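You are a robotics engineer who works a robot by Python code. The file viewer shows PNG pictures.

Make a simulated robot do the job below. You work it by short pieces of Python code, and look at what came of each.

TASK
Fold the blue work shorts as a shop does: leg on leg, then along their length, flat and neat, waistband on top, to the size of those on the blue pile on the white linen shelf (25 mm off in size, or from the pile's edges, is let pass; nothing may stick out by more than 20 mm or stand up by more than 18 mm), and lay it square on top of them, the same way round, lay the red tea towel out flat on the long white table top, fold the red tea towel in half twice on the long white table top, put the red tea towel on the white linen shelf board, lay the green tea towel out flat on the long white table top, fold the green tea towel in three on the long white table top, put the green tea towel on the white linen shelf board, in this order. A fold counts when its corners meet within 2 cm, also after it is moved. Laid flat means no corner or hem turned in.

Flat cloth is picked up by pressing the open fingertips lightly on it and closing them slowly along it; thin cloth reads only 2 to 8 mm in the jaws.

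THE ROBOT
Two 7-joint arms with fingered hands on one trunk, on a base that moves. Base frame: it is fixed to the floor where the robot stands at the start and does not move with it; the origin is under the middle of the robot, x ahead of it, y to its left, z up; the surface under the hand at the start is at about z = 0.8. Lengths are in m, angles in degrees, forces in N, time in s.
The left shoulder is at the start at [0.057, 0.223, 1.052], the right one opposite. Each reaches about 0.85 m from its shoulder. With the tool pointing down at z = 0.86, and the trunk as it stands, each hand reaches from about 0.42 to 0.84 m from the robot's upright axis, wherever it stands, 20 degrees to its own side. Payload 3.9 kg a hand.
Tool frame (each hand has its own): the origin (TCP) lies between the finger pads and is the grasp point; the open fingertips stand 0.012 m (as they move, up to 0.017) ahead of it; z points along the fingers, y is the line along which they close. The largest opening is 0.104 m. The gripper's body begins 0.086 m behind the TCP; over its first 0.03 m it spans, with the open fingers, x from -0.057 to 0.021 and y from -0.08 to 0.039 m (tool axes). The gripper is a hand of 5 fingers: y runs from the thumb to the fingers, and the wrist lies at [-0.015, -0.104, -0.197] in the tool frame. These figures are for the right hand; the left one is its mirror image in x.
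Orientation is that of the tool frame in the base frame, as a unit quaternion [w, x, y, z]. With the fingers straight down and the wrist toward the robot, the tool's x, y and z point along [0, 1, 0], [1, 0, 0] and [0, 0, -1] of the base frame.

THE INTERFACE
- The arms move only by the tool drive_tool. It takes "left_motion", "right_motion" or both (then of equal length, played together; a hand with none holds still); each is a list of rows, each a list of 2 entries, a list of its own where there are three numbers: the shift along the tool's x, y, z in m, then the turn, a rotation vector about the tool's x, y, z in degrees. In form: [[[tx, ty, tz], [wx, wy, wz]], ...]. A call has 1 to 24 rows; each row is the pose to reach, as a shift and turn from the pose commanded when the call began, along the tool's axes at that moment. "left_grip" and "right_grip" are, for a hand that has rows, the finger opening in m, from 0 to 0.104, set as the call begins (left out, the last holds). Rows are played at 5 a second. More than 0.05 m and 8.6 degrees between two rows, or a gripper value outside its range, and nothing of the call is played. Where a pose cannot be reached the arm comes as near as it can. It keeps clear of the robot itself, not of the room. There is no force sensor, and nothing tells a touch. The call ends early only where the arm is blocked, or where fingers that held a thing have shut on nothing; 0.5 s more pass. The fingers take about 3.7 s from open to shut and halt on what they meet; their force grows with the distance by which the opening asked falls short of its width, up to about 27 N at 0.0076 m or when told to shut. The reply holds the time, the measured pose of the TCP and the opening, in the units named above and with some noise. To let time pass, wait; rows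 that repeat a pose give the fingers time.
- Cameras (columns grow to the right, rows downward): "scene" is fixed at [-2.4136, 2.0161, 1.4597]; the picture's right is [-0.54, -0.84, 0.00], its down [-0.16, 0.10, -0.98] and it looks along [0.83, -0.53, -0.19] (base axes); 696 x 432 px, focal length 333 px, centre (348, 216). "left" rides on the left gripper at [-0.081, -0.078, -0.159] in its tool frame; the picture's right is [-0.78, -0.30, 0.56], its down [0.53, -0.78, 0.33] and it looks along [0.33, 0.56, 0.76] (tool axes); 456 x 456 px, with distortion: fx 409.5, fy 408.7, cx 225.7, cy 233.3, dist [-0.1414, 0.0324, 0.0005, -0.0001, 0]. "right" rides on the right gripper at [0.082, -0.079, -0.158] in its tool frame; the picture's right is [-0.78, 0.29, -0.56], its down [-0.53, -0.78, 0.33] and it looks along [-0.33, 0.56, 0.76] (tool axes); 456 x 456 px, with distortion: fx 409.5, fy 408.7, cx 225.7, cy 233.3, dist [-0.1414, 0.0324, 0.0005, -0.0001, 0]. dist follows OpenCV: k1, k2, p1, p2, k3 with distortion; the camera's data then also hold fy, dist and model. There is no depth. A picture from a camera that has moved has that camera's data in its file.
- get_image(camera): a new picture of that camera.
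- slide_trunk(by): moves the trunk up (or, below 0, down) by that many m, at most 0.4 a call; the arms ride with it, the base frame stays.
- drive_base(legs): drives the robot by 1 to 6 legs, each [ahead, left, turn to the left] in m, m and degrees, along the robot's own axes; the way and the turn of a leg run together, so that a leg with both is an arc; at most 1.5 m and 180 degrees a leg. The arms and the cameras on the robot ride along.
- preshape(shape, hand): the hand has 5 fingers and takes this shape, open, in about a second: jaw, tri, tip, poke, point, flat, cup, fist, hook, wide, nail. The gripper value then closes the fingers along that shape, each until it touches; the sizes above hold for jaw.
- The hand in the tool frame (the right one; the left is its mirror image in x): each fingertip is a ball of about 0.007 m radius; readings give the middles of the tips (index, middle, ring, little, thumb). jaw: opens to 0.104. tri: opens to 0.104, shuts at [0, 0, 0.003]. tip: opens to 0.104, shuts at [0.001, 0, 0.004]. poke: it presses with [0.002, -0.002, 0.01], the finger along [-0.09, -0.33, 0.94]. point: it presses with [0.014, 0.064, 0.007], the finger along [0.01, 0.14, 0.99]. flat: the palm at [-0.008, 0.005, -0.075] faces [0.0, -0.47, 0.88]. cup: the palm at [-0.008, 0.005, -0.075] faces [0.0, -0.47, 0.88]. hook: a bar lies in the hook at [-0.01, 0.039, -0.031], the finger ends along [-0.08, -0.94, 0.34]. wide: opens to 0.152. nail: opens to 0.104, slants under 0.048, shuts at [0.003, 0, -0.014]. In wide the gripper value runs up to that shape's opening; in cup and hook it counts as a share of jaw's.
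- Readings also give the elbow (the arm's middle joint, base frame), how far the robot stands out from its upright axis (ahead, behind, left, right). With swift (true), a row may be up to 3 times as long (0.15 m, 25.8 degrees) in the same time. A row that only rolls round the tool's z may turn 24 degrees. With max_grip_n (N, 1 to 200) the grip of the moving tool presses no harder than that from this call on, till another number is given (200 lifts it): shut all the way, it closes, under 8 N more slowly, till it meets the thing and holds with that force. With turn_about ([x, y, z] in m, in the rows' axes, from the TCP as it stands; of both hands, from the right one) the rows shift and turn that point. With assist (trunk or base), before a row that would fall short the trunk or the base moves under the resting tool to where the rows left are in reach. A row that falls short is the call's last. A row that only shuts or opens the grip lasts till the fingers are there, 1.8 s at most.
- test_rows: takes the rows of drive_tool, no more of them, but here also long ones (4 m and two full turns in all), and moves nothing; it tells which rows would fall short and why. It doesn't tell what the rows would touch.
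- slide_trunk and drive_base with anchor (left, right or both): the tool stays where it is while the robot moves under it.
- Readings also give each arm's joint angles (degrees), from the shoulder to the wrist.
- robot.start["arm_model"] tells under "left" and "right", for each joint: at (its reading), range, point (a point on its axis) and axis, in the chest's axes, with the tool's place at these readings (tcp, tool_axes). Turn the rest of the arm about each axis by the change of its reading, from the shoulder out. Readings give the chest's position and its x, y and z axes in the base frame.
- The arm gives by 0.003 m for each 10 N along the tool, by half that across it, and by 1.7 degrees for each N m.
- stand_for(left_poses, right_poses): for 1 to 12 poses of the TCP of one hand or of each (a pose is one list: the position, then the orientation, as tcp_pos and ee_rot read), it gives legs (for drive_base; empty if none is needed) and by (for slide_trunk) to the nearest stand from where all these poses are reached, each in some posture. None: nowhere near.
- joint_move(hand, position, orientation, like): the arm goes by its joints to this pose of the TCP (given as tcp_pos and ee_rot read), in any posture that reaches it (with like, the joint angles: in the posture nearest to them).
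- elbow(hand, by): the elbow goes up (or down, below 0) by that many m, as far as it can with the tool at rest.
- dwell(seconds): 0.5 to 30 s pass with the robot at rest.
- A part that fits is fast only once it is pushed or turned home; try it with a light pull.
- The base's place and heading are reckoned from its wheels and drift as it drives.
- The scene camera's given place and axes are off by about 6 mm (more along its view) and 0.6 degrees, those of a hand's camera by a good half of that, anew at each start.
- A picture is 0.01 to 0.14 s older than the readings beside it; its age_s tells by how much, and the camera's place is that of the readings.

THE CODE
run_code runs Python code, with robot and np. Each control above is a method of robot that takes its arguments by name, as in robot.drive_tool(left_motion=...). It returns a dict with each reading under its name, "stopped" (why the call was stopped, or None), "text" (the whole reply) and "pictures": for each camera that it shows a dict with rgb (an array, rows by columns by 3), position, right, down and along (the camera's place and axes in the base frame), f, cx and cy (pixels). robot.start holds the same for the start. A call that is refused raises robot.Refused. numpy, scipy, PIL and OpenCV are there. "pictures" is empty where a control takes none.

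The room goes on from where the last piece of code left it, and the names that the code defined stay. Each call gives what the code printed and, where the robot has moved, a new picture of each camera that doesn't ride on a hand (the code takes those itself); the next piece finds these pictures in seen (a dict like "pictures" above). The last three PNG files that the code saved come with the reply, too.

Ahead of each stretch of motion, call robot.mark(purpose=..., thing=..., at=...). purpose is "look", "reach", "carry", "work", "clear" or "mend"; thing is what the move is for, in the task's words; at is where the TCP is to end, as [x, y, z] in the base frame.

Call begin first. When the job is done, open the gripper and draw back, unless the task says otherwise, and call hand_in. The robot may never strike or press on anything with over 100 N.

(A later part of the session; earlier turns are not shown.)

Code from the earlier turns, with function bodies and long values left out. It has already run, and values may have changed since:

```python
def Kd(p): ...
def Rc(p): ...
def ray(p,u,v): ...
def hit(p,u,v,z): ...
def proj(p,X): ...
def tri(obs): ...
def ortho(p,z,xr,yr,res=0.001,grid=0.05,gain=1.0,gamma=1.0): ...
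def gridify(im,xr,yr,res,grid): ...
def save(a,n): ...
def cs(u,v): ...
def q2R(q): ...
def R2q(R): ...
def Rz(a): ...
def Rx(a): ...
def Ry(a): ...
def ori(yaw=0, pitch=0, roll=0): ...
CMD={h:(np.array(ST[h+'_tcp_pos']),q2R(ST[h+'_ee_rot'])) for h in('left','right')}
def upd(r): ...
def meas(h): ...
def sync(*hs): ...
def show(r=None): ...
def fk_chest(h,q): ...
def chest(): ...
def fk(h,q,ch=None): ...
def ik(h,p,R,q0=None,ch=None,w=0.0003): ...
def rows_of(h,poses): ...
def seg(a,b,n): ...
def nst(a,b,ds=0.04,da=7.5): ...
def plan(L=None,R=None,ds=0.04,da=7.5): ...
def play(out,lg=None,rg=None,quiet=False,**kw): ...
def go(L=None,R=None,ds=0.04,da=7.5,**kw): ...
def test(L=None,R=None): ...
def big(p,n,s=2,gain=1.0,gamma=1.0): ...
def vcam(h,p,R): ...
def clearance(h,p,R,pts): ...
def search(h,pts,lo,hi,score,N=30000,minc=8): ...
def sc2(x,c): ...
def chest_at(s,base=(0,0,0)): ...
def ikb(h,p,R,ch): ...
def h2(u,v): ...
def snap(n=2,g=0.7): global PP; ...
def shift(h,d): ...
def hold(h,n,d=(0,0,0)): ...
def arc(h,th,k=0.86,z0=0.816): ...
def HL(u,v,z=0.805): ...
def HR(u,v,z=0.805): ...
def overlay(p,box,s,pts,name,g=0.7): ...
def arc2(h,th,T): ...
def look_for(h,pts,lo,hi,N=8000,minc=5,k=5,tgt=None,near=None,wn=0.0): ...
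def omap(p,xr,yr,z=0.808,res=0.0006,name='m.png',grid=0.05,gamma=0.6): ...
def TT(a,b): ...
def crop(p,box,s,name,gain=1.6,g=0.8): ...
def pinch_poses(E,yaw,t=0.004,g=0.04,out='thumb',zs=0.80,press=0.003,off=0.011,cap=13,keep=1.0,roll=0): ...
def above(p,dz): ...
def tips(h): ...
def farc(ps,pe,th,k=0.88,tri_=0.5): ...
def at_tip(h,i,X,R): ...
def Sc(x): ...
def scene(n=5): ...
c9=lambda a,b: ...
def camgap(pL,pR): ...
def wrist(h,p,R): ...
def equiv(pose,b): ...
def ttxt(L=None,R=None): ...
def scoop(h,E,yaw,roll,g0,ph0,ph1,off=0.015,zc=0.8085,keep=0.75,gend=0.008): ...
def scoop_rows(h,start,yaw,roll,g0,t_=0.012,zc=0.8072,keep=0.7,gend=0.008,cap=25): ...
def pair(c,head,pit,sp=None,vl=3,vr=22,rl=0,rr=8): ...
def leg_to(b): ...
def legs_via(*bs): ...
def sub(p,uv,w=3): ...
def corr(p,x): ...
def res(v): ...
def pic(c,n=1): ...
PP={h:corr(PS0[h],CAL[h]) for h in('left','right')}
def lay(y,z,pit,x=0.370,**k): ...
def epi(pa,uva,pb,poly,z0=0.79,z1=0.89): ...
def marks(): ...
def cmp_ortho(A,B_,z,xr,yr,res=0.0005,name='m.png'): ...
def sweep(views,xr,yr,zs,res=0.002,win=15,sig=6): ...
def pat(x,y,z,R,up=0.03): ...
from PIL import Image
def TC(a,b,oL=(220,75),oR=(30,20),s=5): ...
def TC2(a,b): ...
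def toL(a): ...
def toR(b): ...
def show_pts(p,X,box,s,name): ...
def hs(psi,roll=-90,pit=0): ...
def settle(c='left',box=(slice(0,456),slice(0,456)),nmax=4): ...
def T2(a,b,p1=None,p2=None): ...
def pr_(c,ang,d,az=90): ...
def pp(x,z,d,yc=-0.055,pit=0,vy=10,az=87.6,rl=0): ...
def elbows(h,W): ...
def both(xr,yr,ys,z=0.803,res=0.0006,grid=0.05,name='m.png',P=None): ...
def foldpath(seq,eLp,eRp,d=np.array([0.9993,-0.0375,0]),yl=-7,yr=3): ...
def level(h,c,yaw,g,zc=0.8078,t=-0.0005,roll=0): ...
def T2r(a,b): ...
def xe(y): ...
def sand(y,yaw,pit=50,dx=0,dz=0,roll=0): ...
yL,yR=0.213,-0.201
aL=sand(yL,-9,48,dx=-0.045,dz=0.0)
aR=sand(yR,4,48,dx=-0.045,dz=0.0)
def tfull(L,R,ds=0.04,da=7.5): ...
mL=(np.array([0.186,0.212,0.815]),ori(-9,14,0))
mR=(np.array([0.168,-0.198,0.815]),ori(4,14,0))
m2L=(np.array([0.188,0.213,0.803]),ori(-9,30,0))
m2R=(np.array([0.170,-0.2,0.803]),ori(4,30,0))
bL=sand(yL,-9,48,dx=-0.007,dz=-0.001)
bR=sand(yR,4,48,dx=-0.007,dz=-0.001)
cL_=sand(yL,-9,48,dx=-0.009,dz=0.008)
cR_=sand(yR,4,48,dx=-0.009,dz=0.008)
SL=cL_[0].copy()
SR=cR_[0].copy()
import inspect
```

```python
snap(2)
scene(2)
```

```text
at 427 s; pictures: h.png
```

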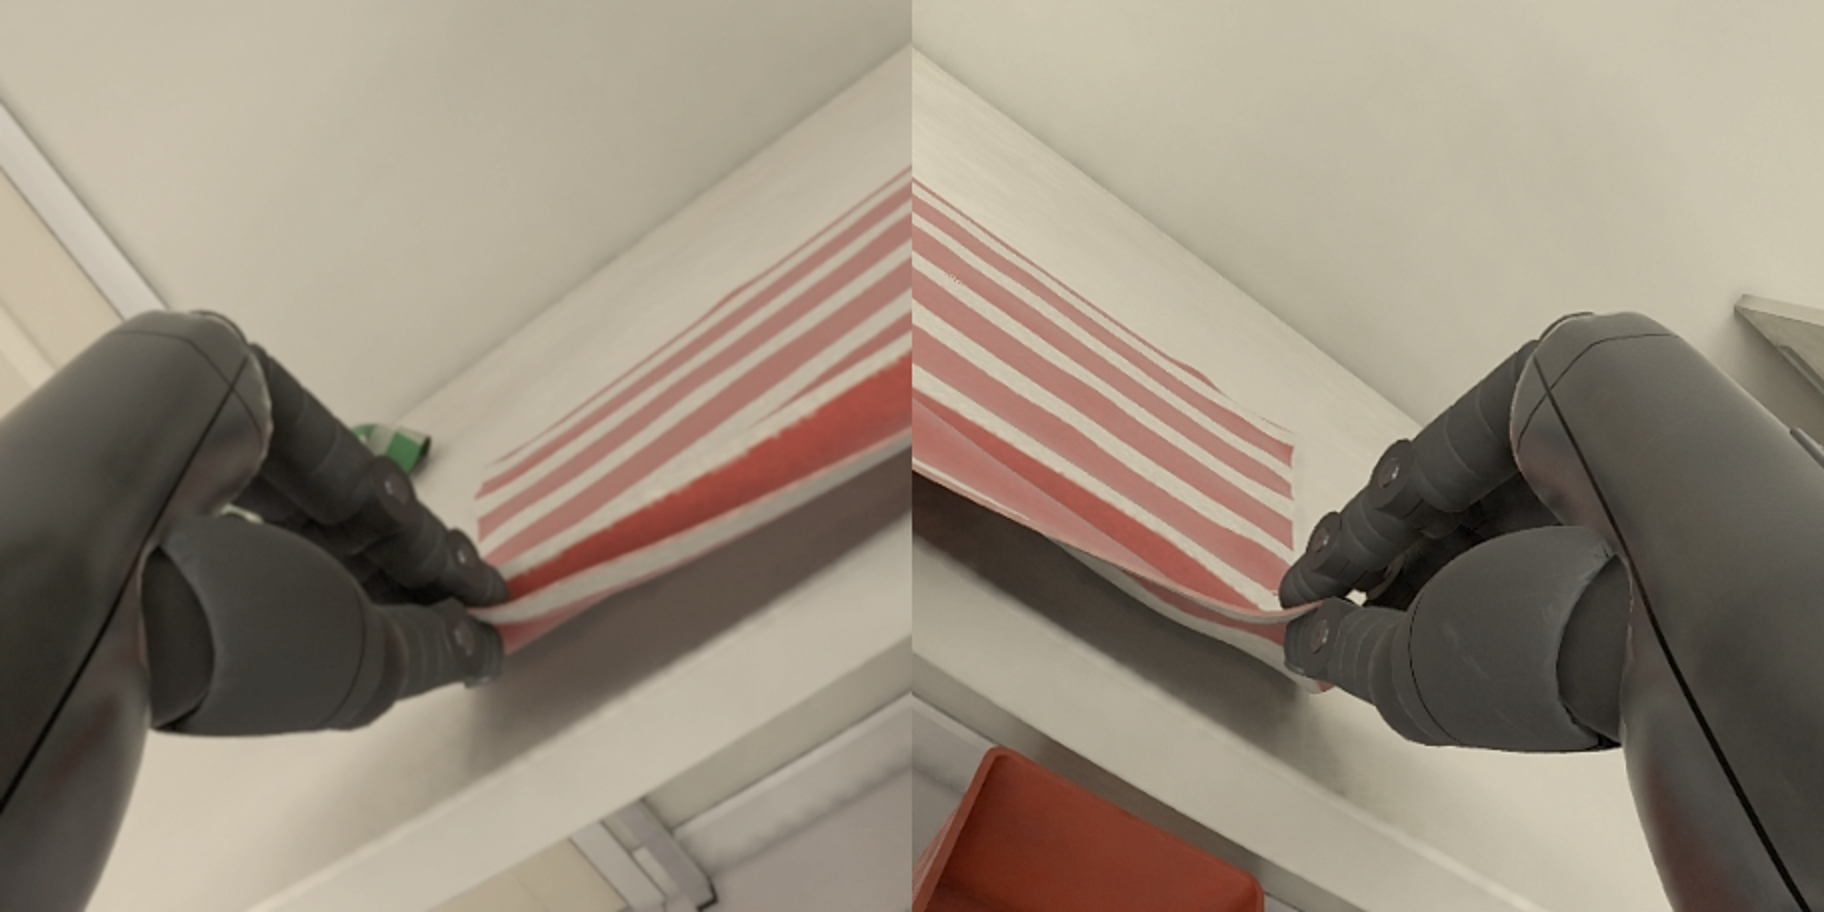

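```python
WL=[(np.array([0.30,0.207,0.893]),ori(-9,26,0)),(np.array([0.36,0.201,0.938]),ori(-8,8,0)),(np.array([0.43,0.195,0.883]),ori(-7,-8,0)),(np.array([0.495,0.19,0.826]),ori(-7,-18,0))]
WR=[(np.array([0.281,-0.206,0.893]),ori(4,26,0)),(np.array([0.343,-0.21,0.938]),ori(4,8,0)),(np.array([0.414,-0.215,0.883]),ori(3,-8,0)),(np.array([0.479,-0.22,0.826]),ori(3,-18,0))]
tfull(WL,WR)
print(HL(487,465),HR(1293-912,432) if False else '')
```

```text
[0.4947 0.2234 0.805 ] 
at 427 s; pictures: scene
```

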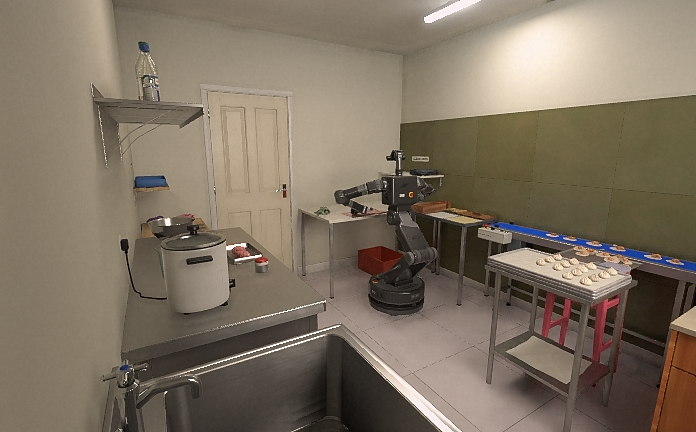

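```python
print(tfull(WL,WR))
print(HL(487,465,0.803),HR(1293,432,0.803))
```

```text
every row is in reach
[0.5037 0.2247 0.803 ] [ 0.5138 -0.2255  0.803 ]
at 427 s; pictures: scene
```

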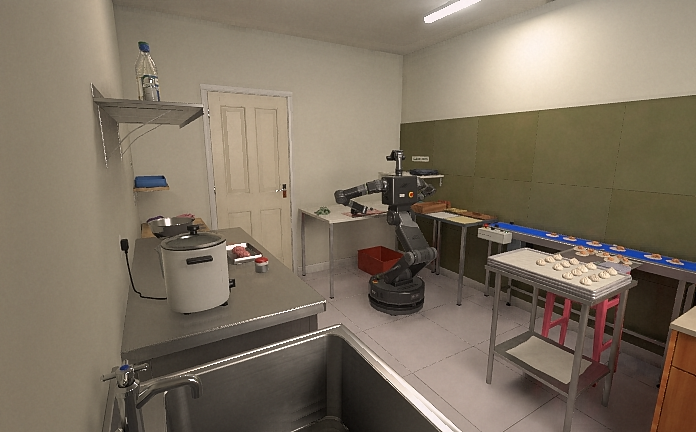

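```python
robot.mark(purpose='work',thing='red tea towel',at=[0.495,0.19,0.826])
go([(np.array([0.30,0.208,0.893]),ori(-9,28,0)),(np.array([0.345,0.205,0.928]),ori(-8,16,0))],[(np.array([0.281,-0.204,0.893]),ori(4,28,0)),(np.array([0.328,-0.207,0.928]),ori(4,16,0))],ds=0.025,da=6)
_=snap(3)
```

```text
t 429.4 stop None base [-0.1915, 0.0317, -2.5] chest [-0.2016, 0.033, 1.1489] trunk [-0.263, 0.128]
  left [0.3464 0.2058 0.9271] err [ 0.0014  0.0008 -0.0009] 0.4 gap 0.0 q [99.5, 54.8, -108.8, 119.5, 31.5, -57.2, 82.2]
  right [ 0.3291 -0.2078  0.927 ] err [ 0.0011 -0.0008 -0.001 ] 0.1 gap 0.0 q [91.7, 60.3, -99.3, 119.2, 33.0, -55.6, 73.6]
at 430 s; pictures: scene, h.png
```

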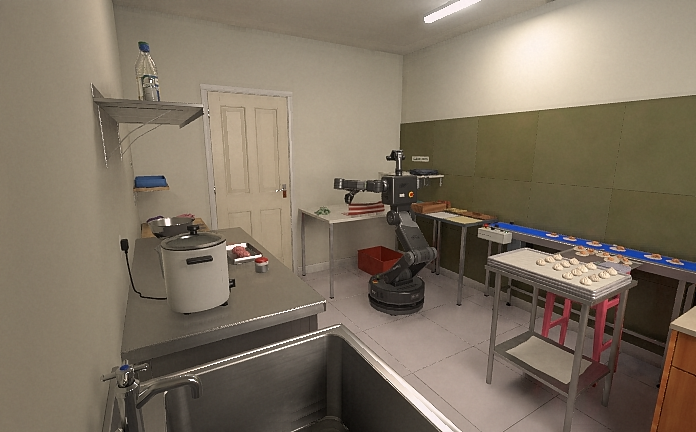

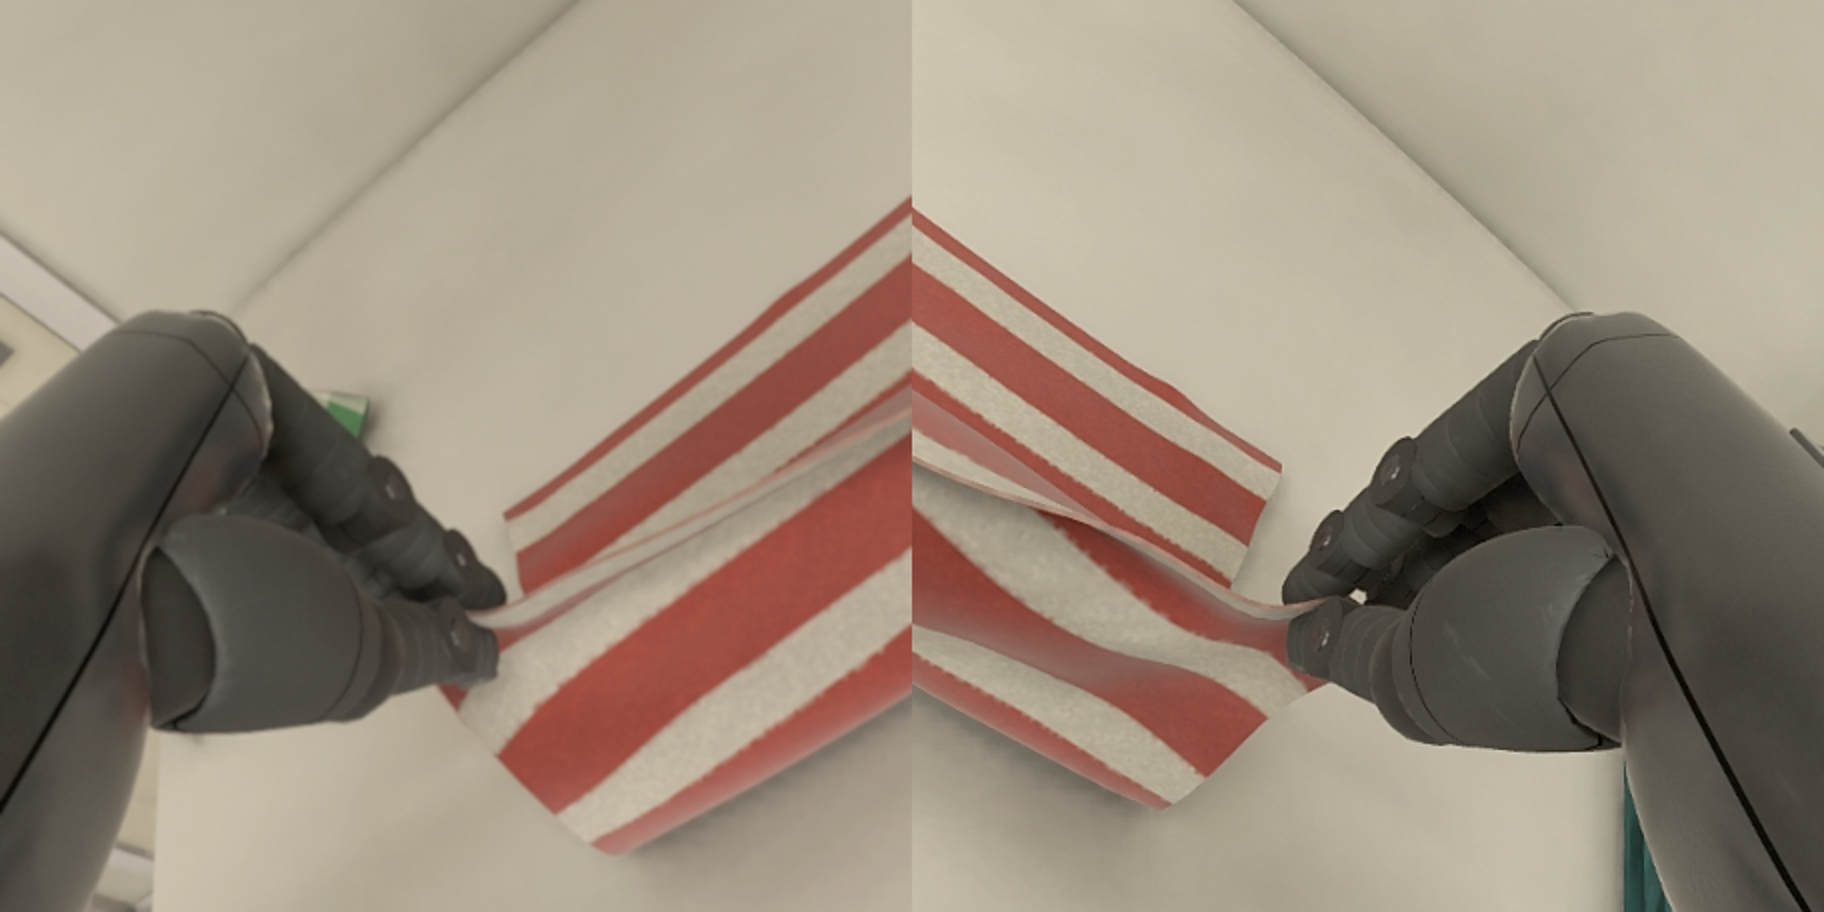

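```python
print('A',HL(504,514,0.803),'B',HR(1282,465,0.803))
print('hem L',HL(905,202,0.803),HL(650,410,0.803),' hem R',HR(915,210,0.803),HR(1100,347,0.803))
print('side L',HL(521,590,0.803),' side R',HR(1233,582,0.803))
both((0.28,0.62),(-0.32,0.32),0.0,res=0.0005)
PA=PP
```

```text
A [0.5015 0.2242 0.803 ] B [ 0.5042 -0.2232  0.803 ]
hem L [ 4.935e-01 -8.000e-04  8.030e-01] [0.494  0.1409 0.803 ]  hem R [ 0.4964 -0.023   0.803 ] [ 0.4958 -0.1218  0.803 ]
side L [0.4556 0.232  0.803 ]  side R [ 0.4252 -0.2228  0.803 ]
at 430 s; pictures: m.png
```

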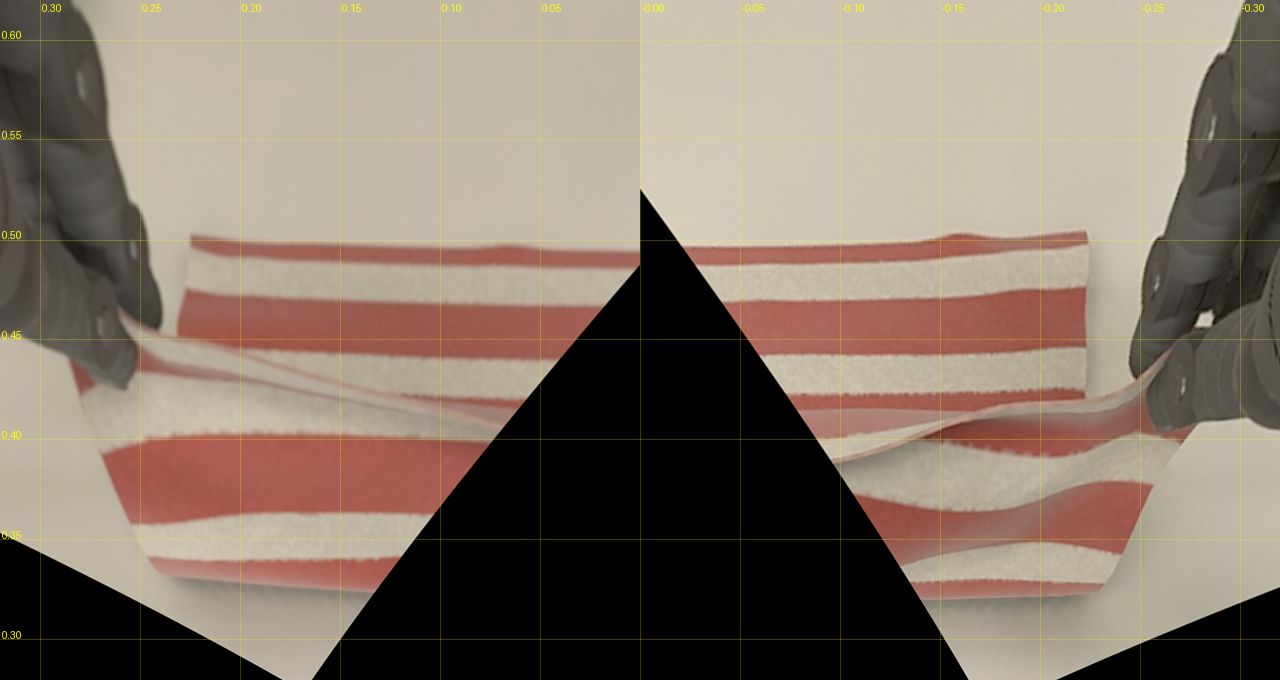

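```python
WL=[(np.array([0.375,0.2075,0.911]),ori(-7,3,0)),(np.array([0.41,0.209,0.878]),ori(-6,-8,0)),(np.array([0.443,0.21,0.848]),ori(-5,-16,0)),(np.array([0.468,0.21,0.829]),ori(-5,-21,0))]
WR=[(np.array([0.372,-0.208,0.911]),ori(5,3,0)),(np.array([0.411,-0.208,0.878]),ori(5,-8,0)),(np.array([0.445,-0.2075,0.848]),ori(5,-16,0)),(np.array([0.470,-0.2075,0.829]),ori(5,-21,0))]
t=tfull(WL,WR);print(t)
if t.startswith('every'):
    go(WL,WR,ds=0.018,da=5)
    _=snap(3)
```

```text
every row is in reach
t 433.2 stop None base [-0.1915, 0.0317, -2.5] chest [-0.1996, 0.033, 1.1497] trunk [-0.263, 0.128]
  left [0.4699 0.2104 0.8276] err [ 0.0019  0.0004 -0.0014] 0.3 gap 0.0 q [89.0, 19.2, -104.1, 41.7, 92.7, -61.2, 21.8]
  right [ 0.4703 -0.208   0.8282] err [ 0.0003 -0.0005 -0.0008] 0.3 gap 0.0 q [85.6, 13.4, -94.5, 26.2, 90.7, -64.4, 5.9]
at 433 s; pictures: scene, h.png
```

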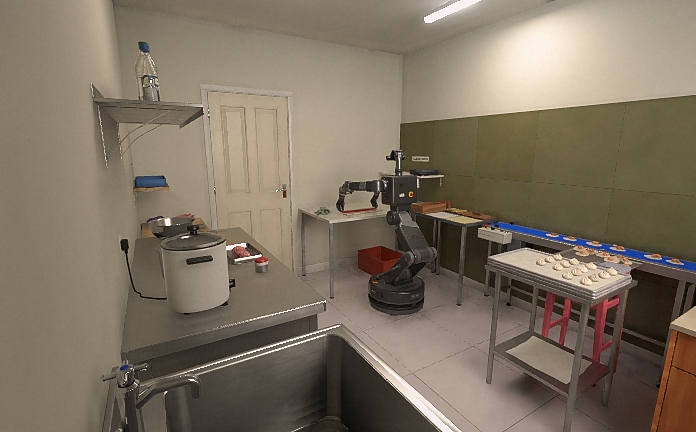

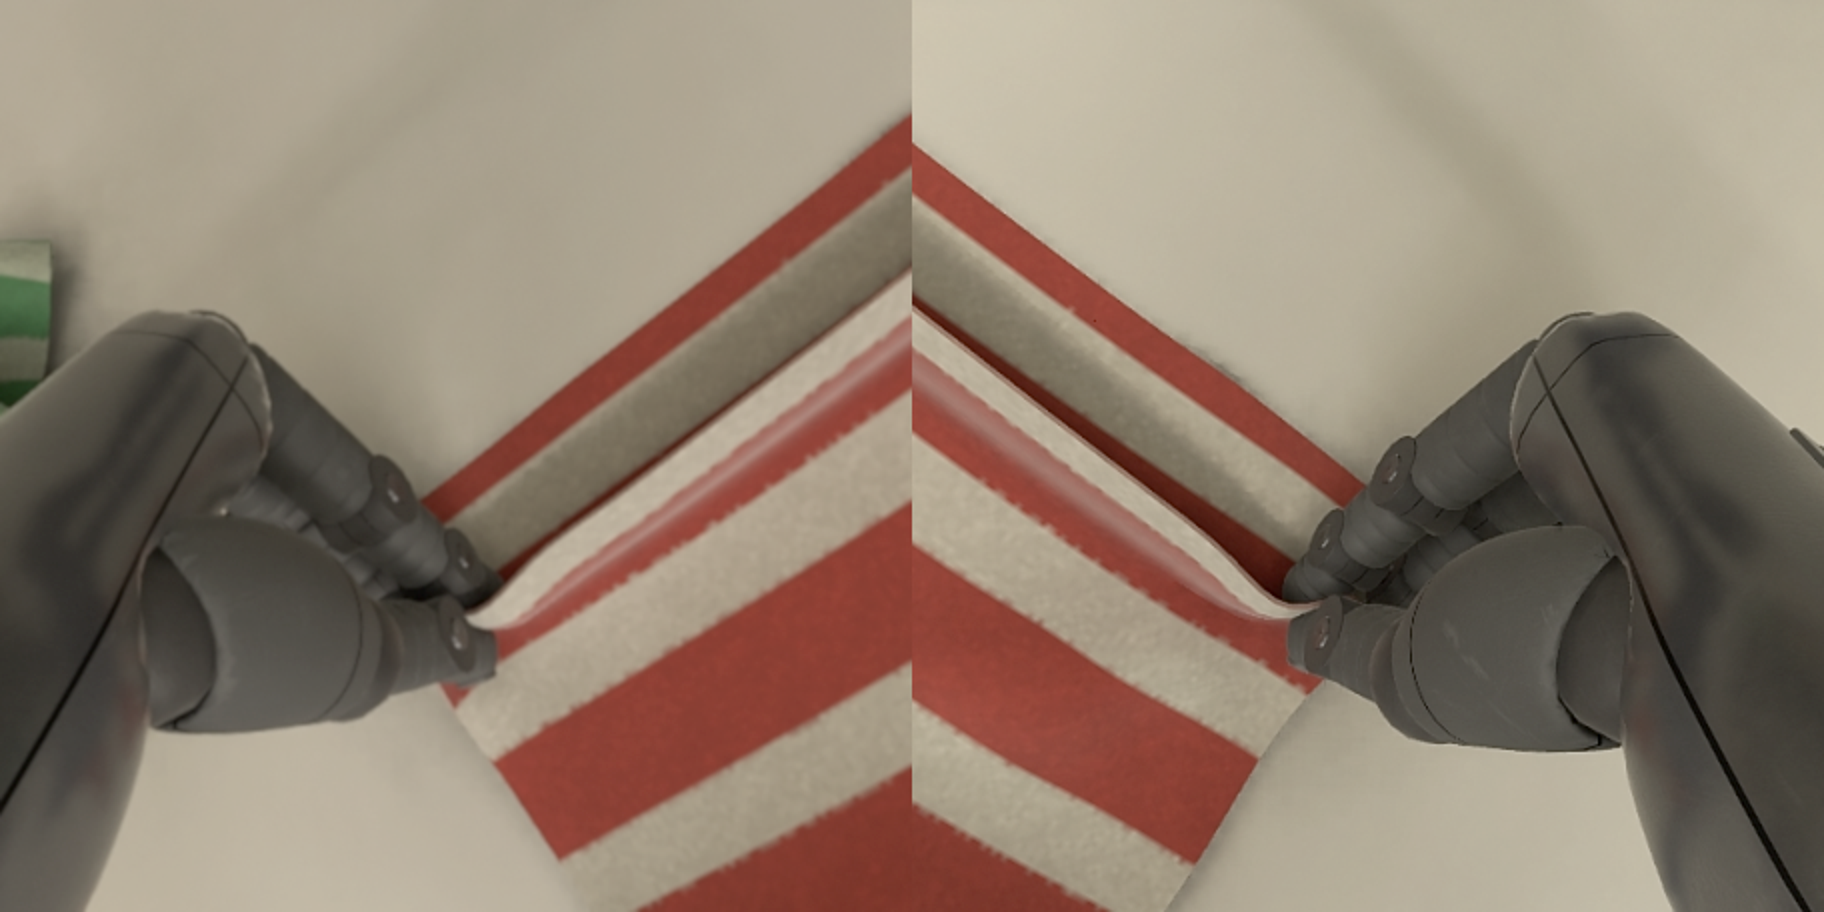

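```python
show()
_=snap(3)
both((0.33,0.56),(-0.30,0.30),0.0,z=0.805,res=0.0004,grid=0.02)
for nm,uv in [('lowhem',(700,283)),('W/R 0.06',(497,763)),('R/W 0.089',(561,860)),('W/R .109',(640,910)),('W/R.06 in',(900,400)),('R/W .089 in',(900,512)),('W/R .109 in',(900,670)),('R/W .138',(900,775))]:
    print(nm,HL(*uv,0.805))
for nm,uv in [('lowhem',(1100,280)),('W/R 0.06',(1258,760)),('R/W 0.089',(1196,862)),('in .04',(920,440)),('in .06',(920,550)),('in .089',(920,706)),('in .109',(920,815))]:
    print(nm,HR(*uv,0.805))
```

```text
t 433.2 stop None base [-0.1915, 0.0317, -2.5] chest [-0.1996, 0.033, 1.1497] trunk [-0.263, 0.128]
  left [0.4699 0.2104 0.8276] err [ 0.0019  0.0004 -0.0014] 0.3 gap 0.0 q [89.0, 19.2, -104.1, 41.7, 92.7, -61.2, 21.8]
  right [ 0.4703 -0.208   0.8282] err [ 0.0003 -0.0005 -0.0008] 0.3 gap 0.0 q [85.6, 13.4, -94.5, 26.2, 90.7, -64.4, 5.9]
lowhem [0.4985 0.1192 0.805 ]
W/R 0.06 [0.4333 0.2322 0.805 ]
R/W 0.089 [0.4043 0.2319 0.805 ]
W/R .109 [0.3845 0.2213 0.805 ]
W/R.06 in [0.4488 0.1023 0.805 ]
R/W .089 in [0.4294 0.1173 0.805 ]
W/R .109 in [0.4015 0.1379 0.805 ]
R/W .138 [0.3825 0.1513 0.805 ]
lowhem [ 0.502  -0.1203  0.805 ]
W/R 0.06 [ 0.4303 -0.2225  0.805 ]
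R/W 0.089 [ 0.4011 -0.2238  0.805 ]
in .04 [ 0.4476 -0.1124  0.805 ]
in .06 [ 0.4282 -0.1271  0.805 ]
in .089 [ 0.4001 -0.1474  0.805 ]
in .109 [ 0.3797 -0.1614  0.805 ]
at 433 s; pictures: h.png, m.png
```

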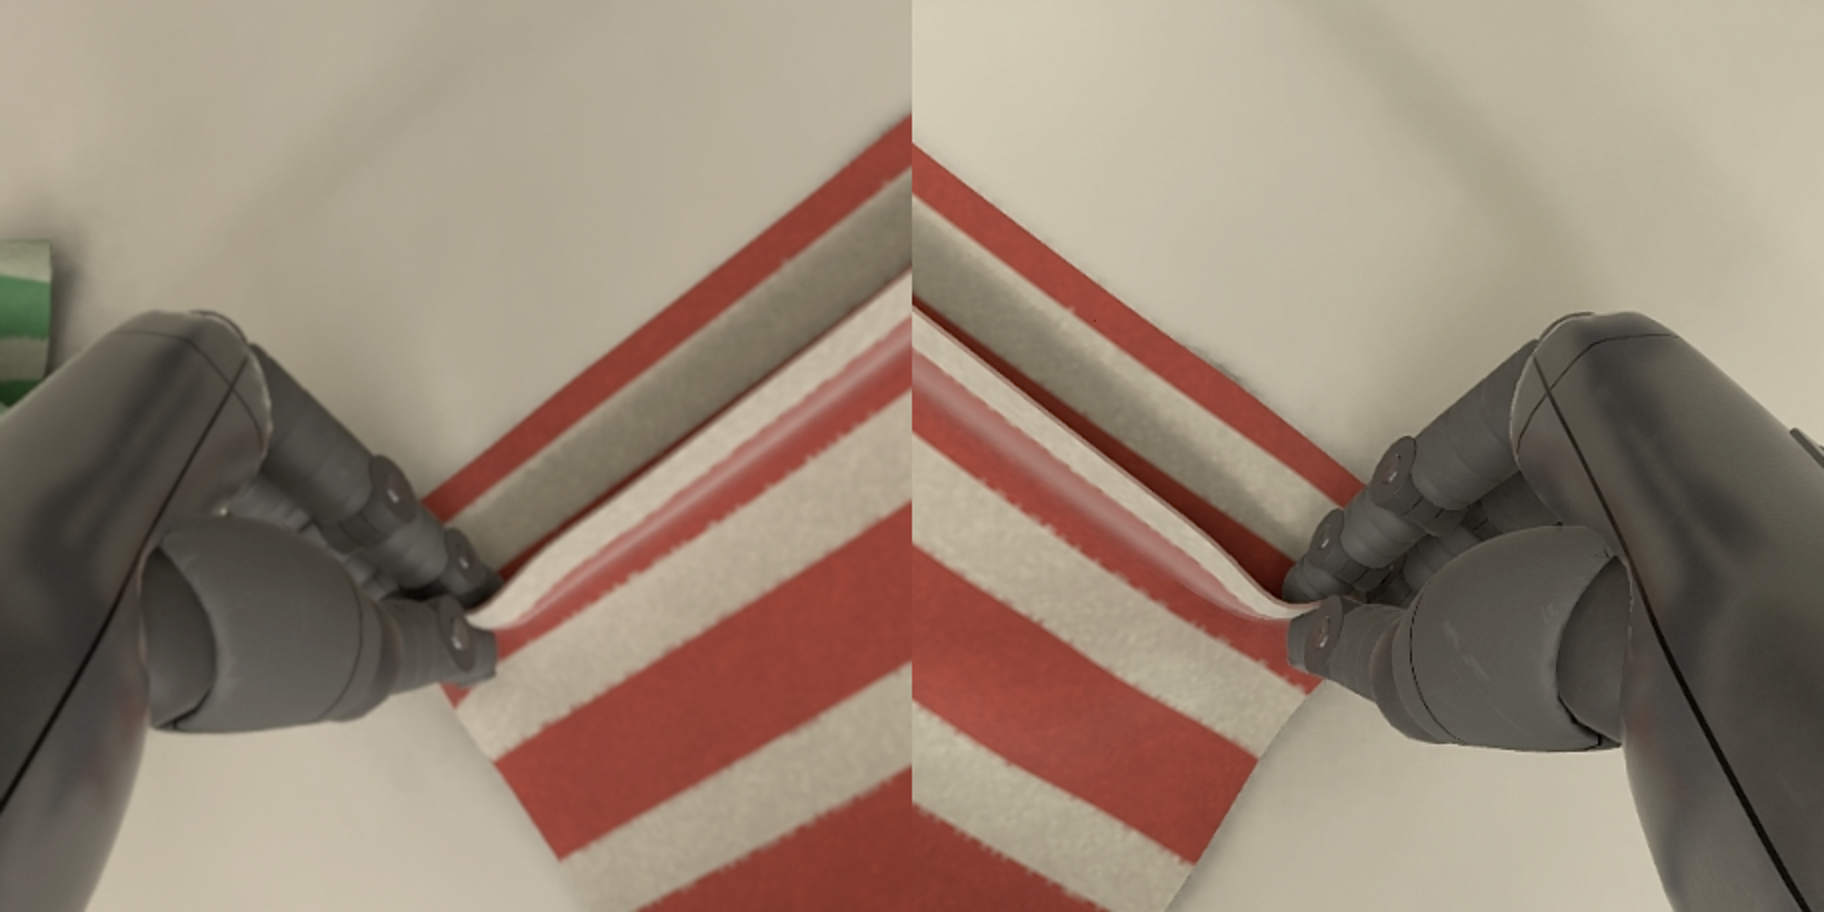

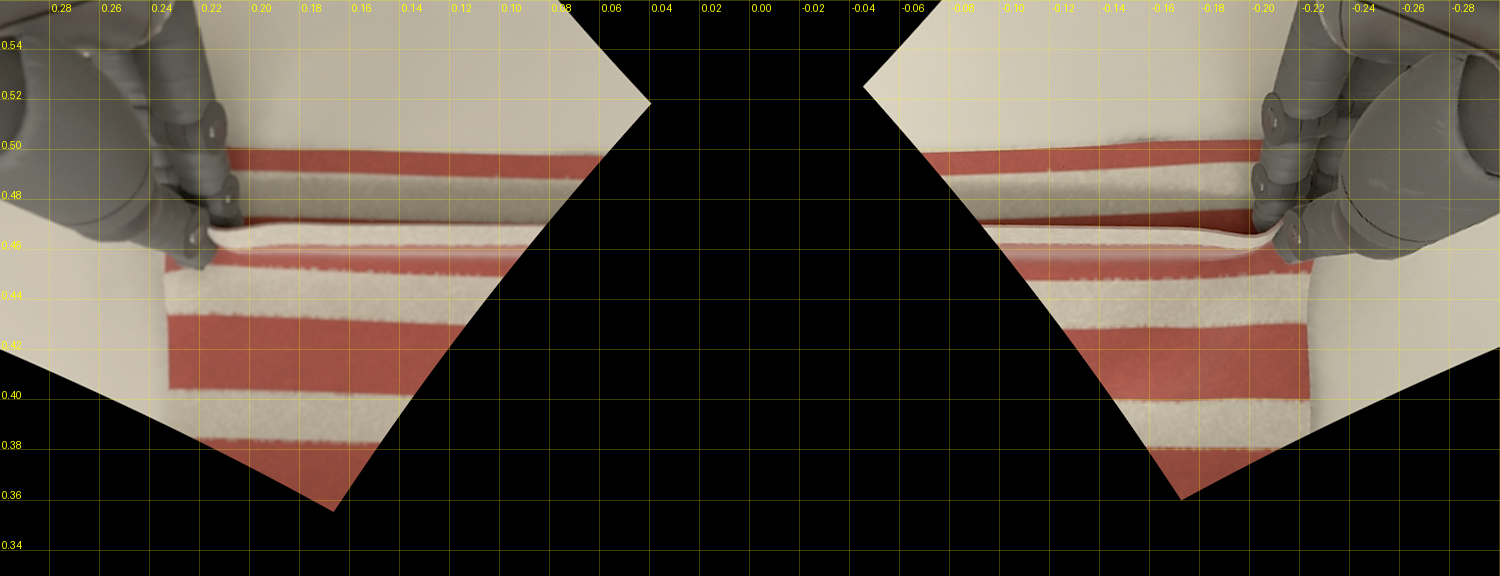

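```python
WL=[(np.array([0.477,0.2095,0.827]),ori(-5,-18,0))];WR=[(np.array([0.484,-0.2075,0.827]),ori(5,-17,0))]
t=tfull(WL,WR);print(t)
if t.startswith('every'):
    go(WL,WR,ds=0.007,da=3)
    _=snap(3)
    both((0.33,0.56),(-0.30,0.30),0.0,z=0.805,res=0.0004,grid=0.02)
```

```text
every row is in reach
t 435.0 stop None base [-0.1915, 0.0317, -2.5] chest [-0.1994, 0.0331, 1.1497] trunk [-0.263, 0.128]
  left [0.4779 0.2102 0.8261] err [ 0.0009  0.0007 -0.0009] 0.2 gap 0.0 q [88.8, 19.7, -104.1, 42.8, 91.1, -58.5, 22.9]
  right [ 0.4843 -0.2084  0.8264] err [ 0.0003 -0.0009 -0.0006] 0.1 gap 0.0 q [85.2, 14.4, -94.3, 28.1, 89.2, -59.8, 7.3]
at 435 s; pictures: scene, h.png, m.png
```

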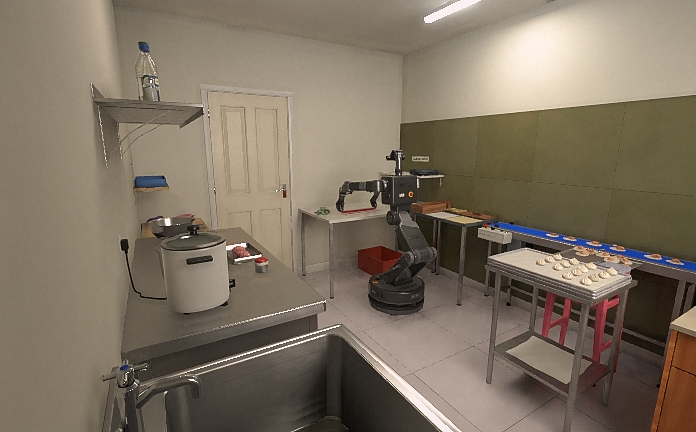

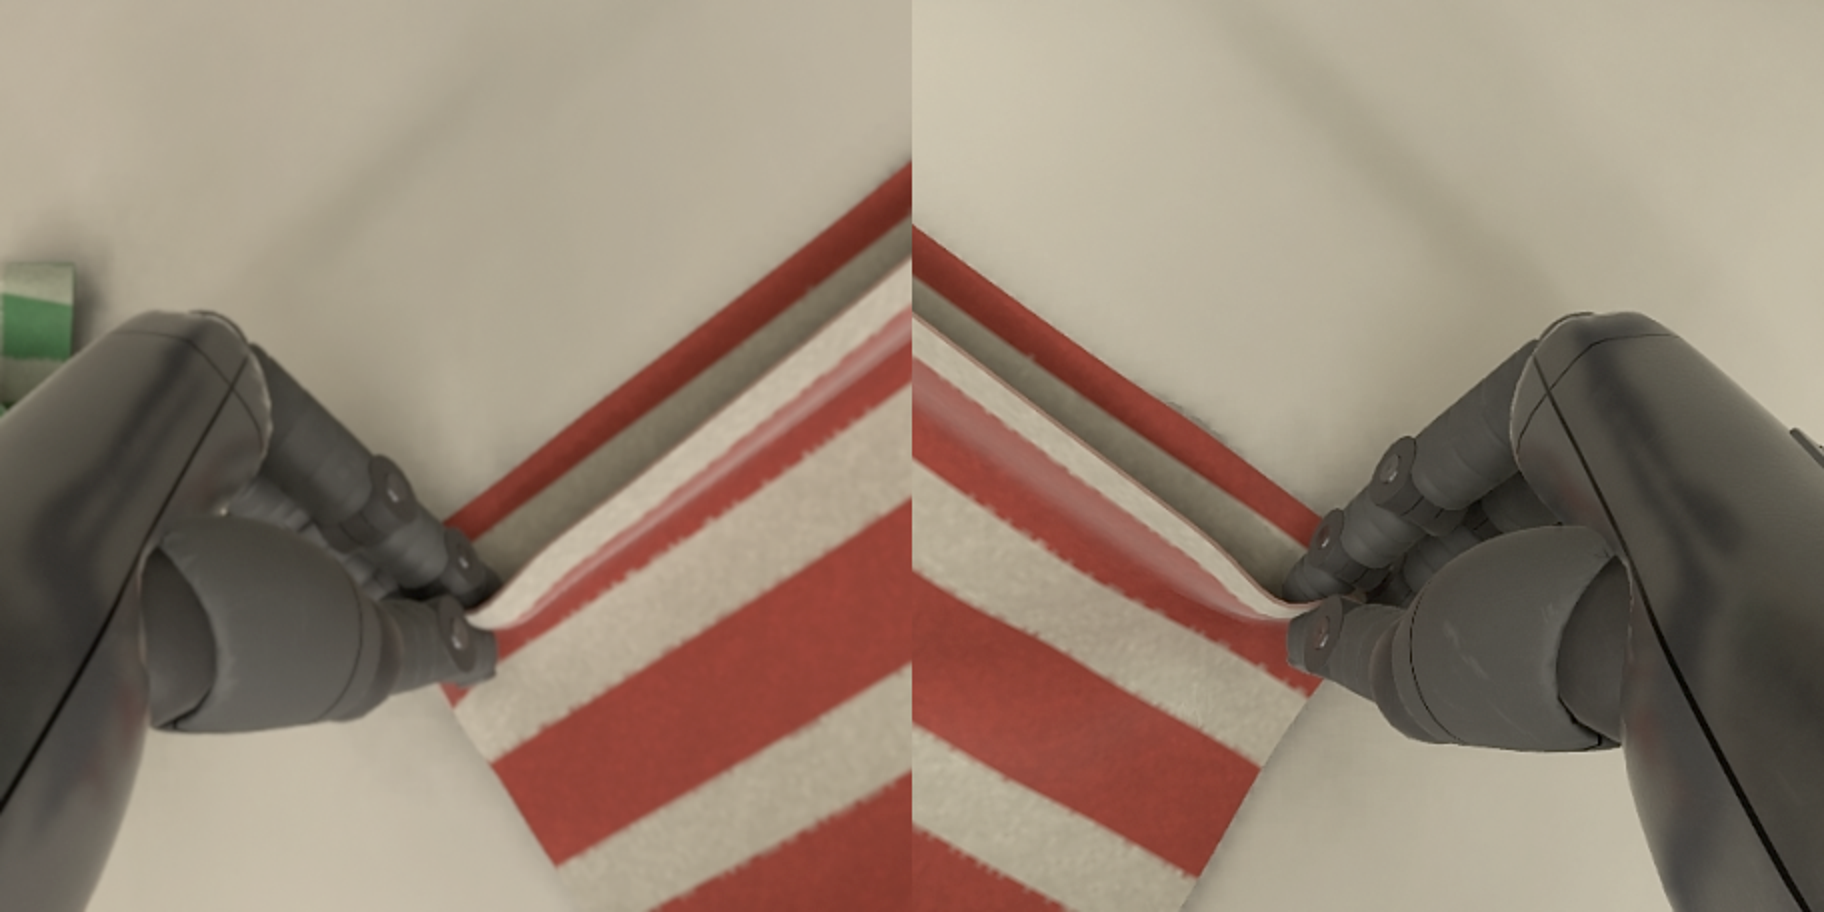

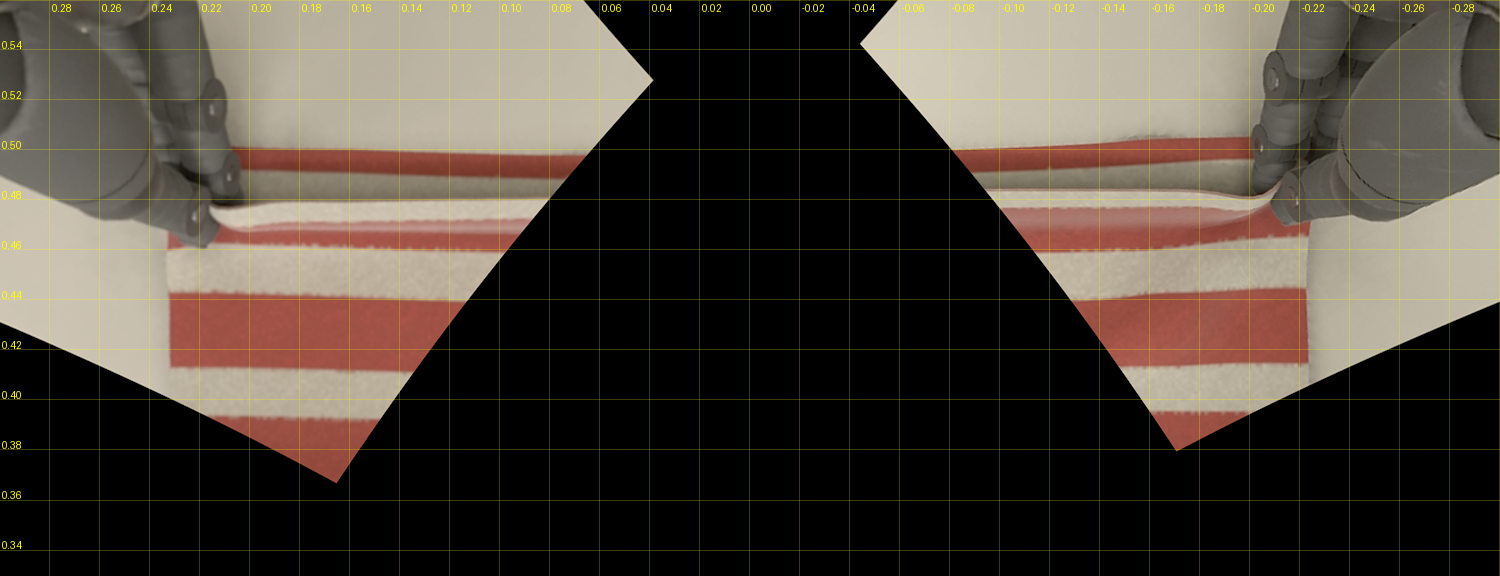

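```python
robot.mark(purpose='clear',thing='red tea towel',at=[0.43,0.21,0.93])
L0,R0=CMD['left'],CMD['right']
rowsL=[(L0[0]+[0.0005*i,0,0.0008*i],L0[1]) for i in range(1,7)];rowsR=[(R0[0]+[0.0005*i,0,0.0008*i],R0[1]) for i in range(1,7)]
WL=[(np.array([0.483,0.2095,0.86]),ori(-5,-14,0)),(np.array([0.43,0.205,0.94]),ori(-15,-12,0))]
WR=[(np.array([0.489,-0.2075,0.86]),ori(5,-13,0)),(np.array([0.43,-0.20,0.94]),ori(0,-12,0))]
rowsL+=seg(rowsL[-1],WL[0],3)+seg(WL[0],WL[1],4);rowsR+=seg(rowsR[-1],WR[0],3)+seg(WR[0],WR[1],4)
t=robot.test_rows(left_motion=rows_of('left',rowsL),right_motion=rows_of('right',rowsR))['text'].split('\n')[0];print(t)
if t.startswith('every'):
    play({'left':rowsL,'right':rowsR},lg=0.036,rg=0.036)
    _=snap(3)
    both((0.30,0.56),(-0.30,0.30),0.0,z=0.805,res=0.0004,grid=0.02)
```

```text
every row is in reach
t 439.7 stop None base [-0.1915, 0.0317, -2.5] chest [-0.1996, 0.0331, 1.148] trunk [-0.263, 0.128]
  left [0.4306 0.2061 0.9396] err [ 0.0006  0.0011 -0.0004] 0.2 gap 0.0372 q [104.3, 34.7, -106.8, 74.2, 89.8, -59.7, 28.7]
  right [ 0.4296 -0.1996  0.9402] err [-0.0004  0.0004  0.0002] 0.3 gap 0.0345 q [101.1, 33.1, -101.7, 70.2, 83.5, -65.0, 37.9]
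at 440 s; pictures: scene, h.png, m.png
```

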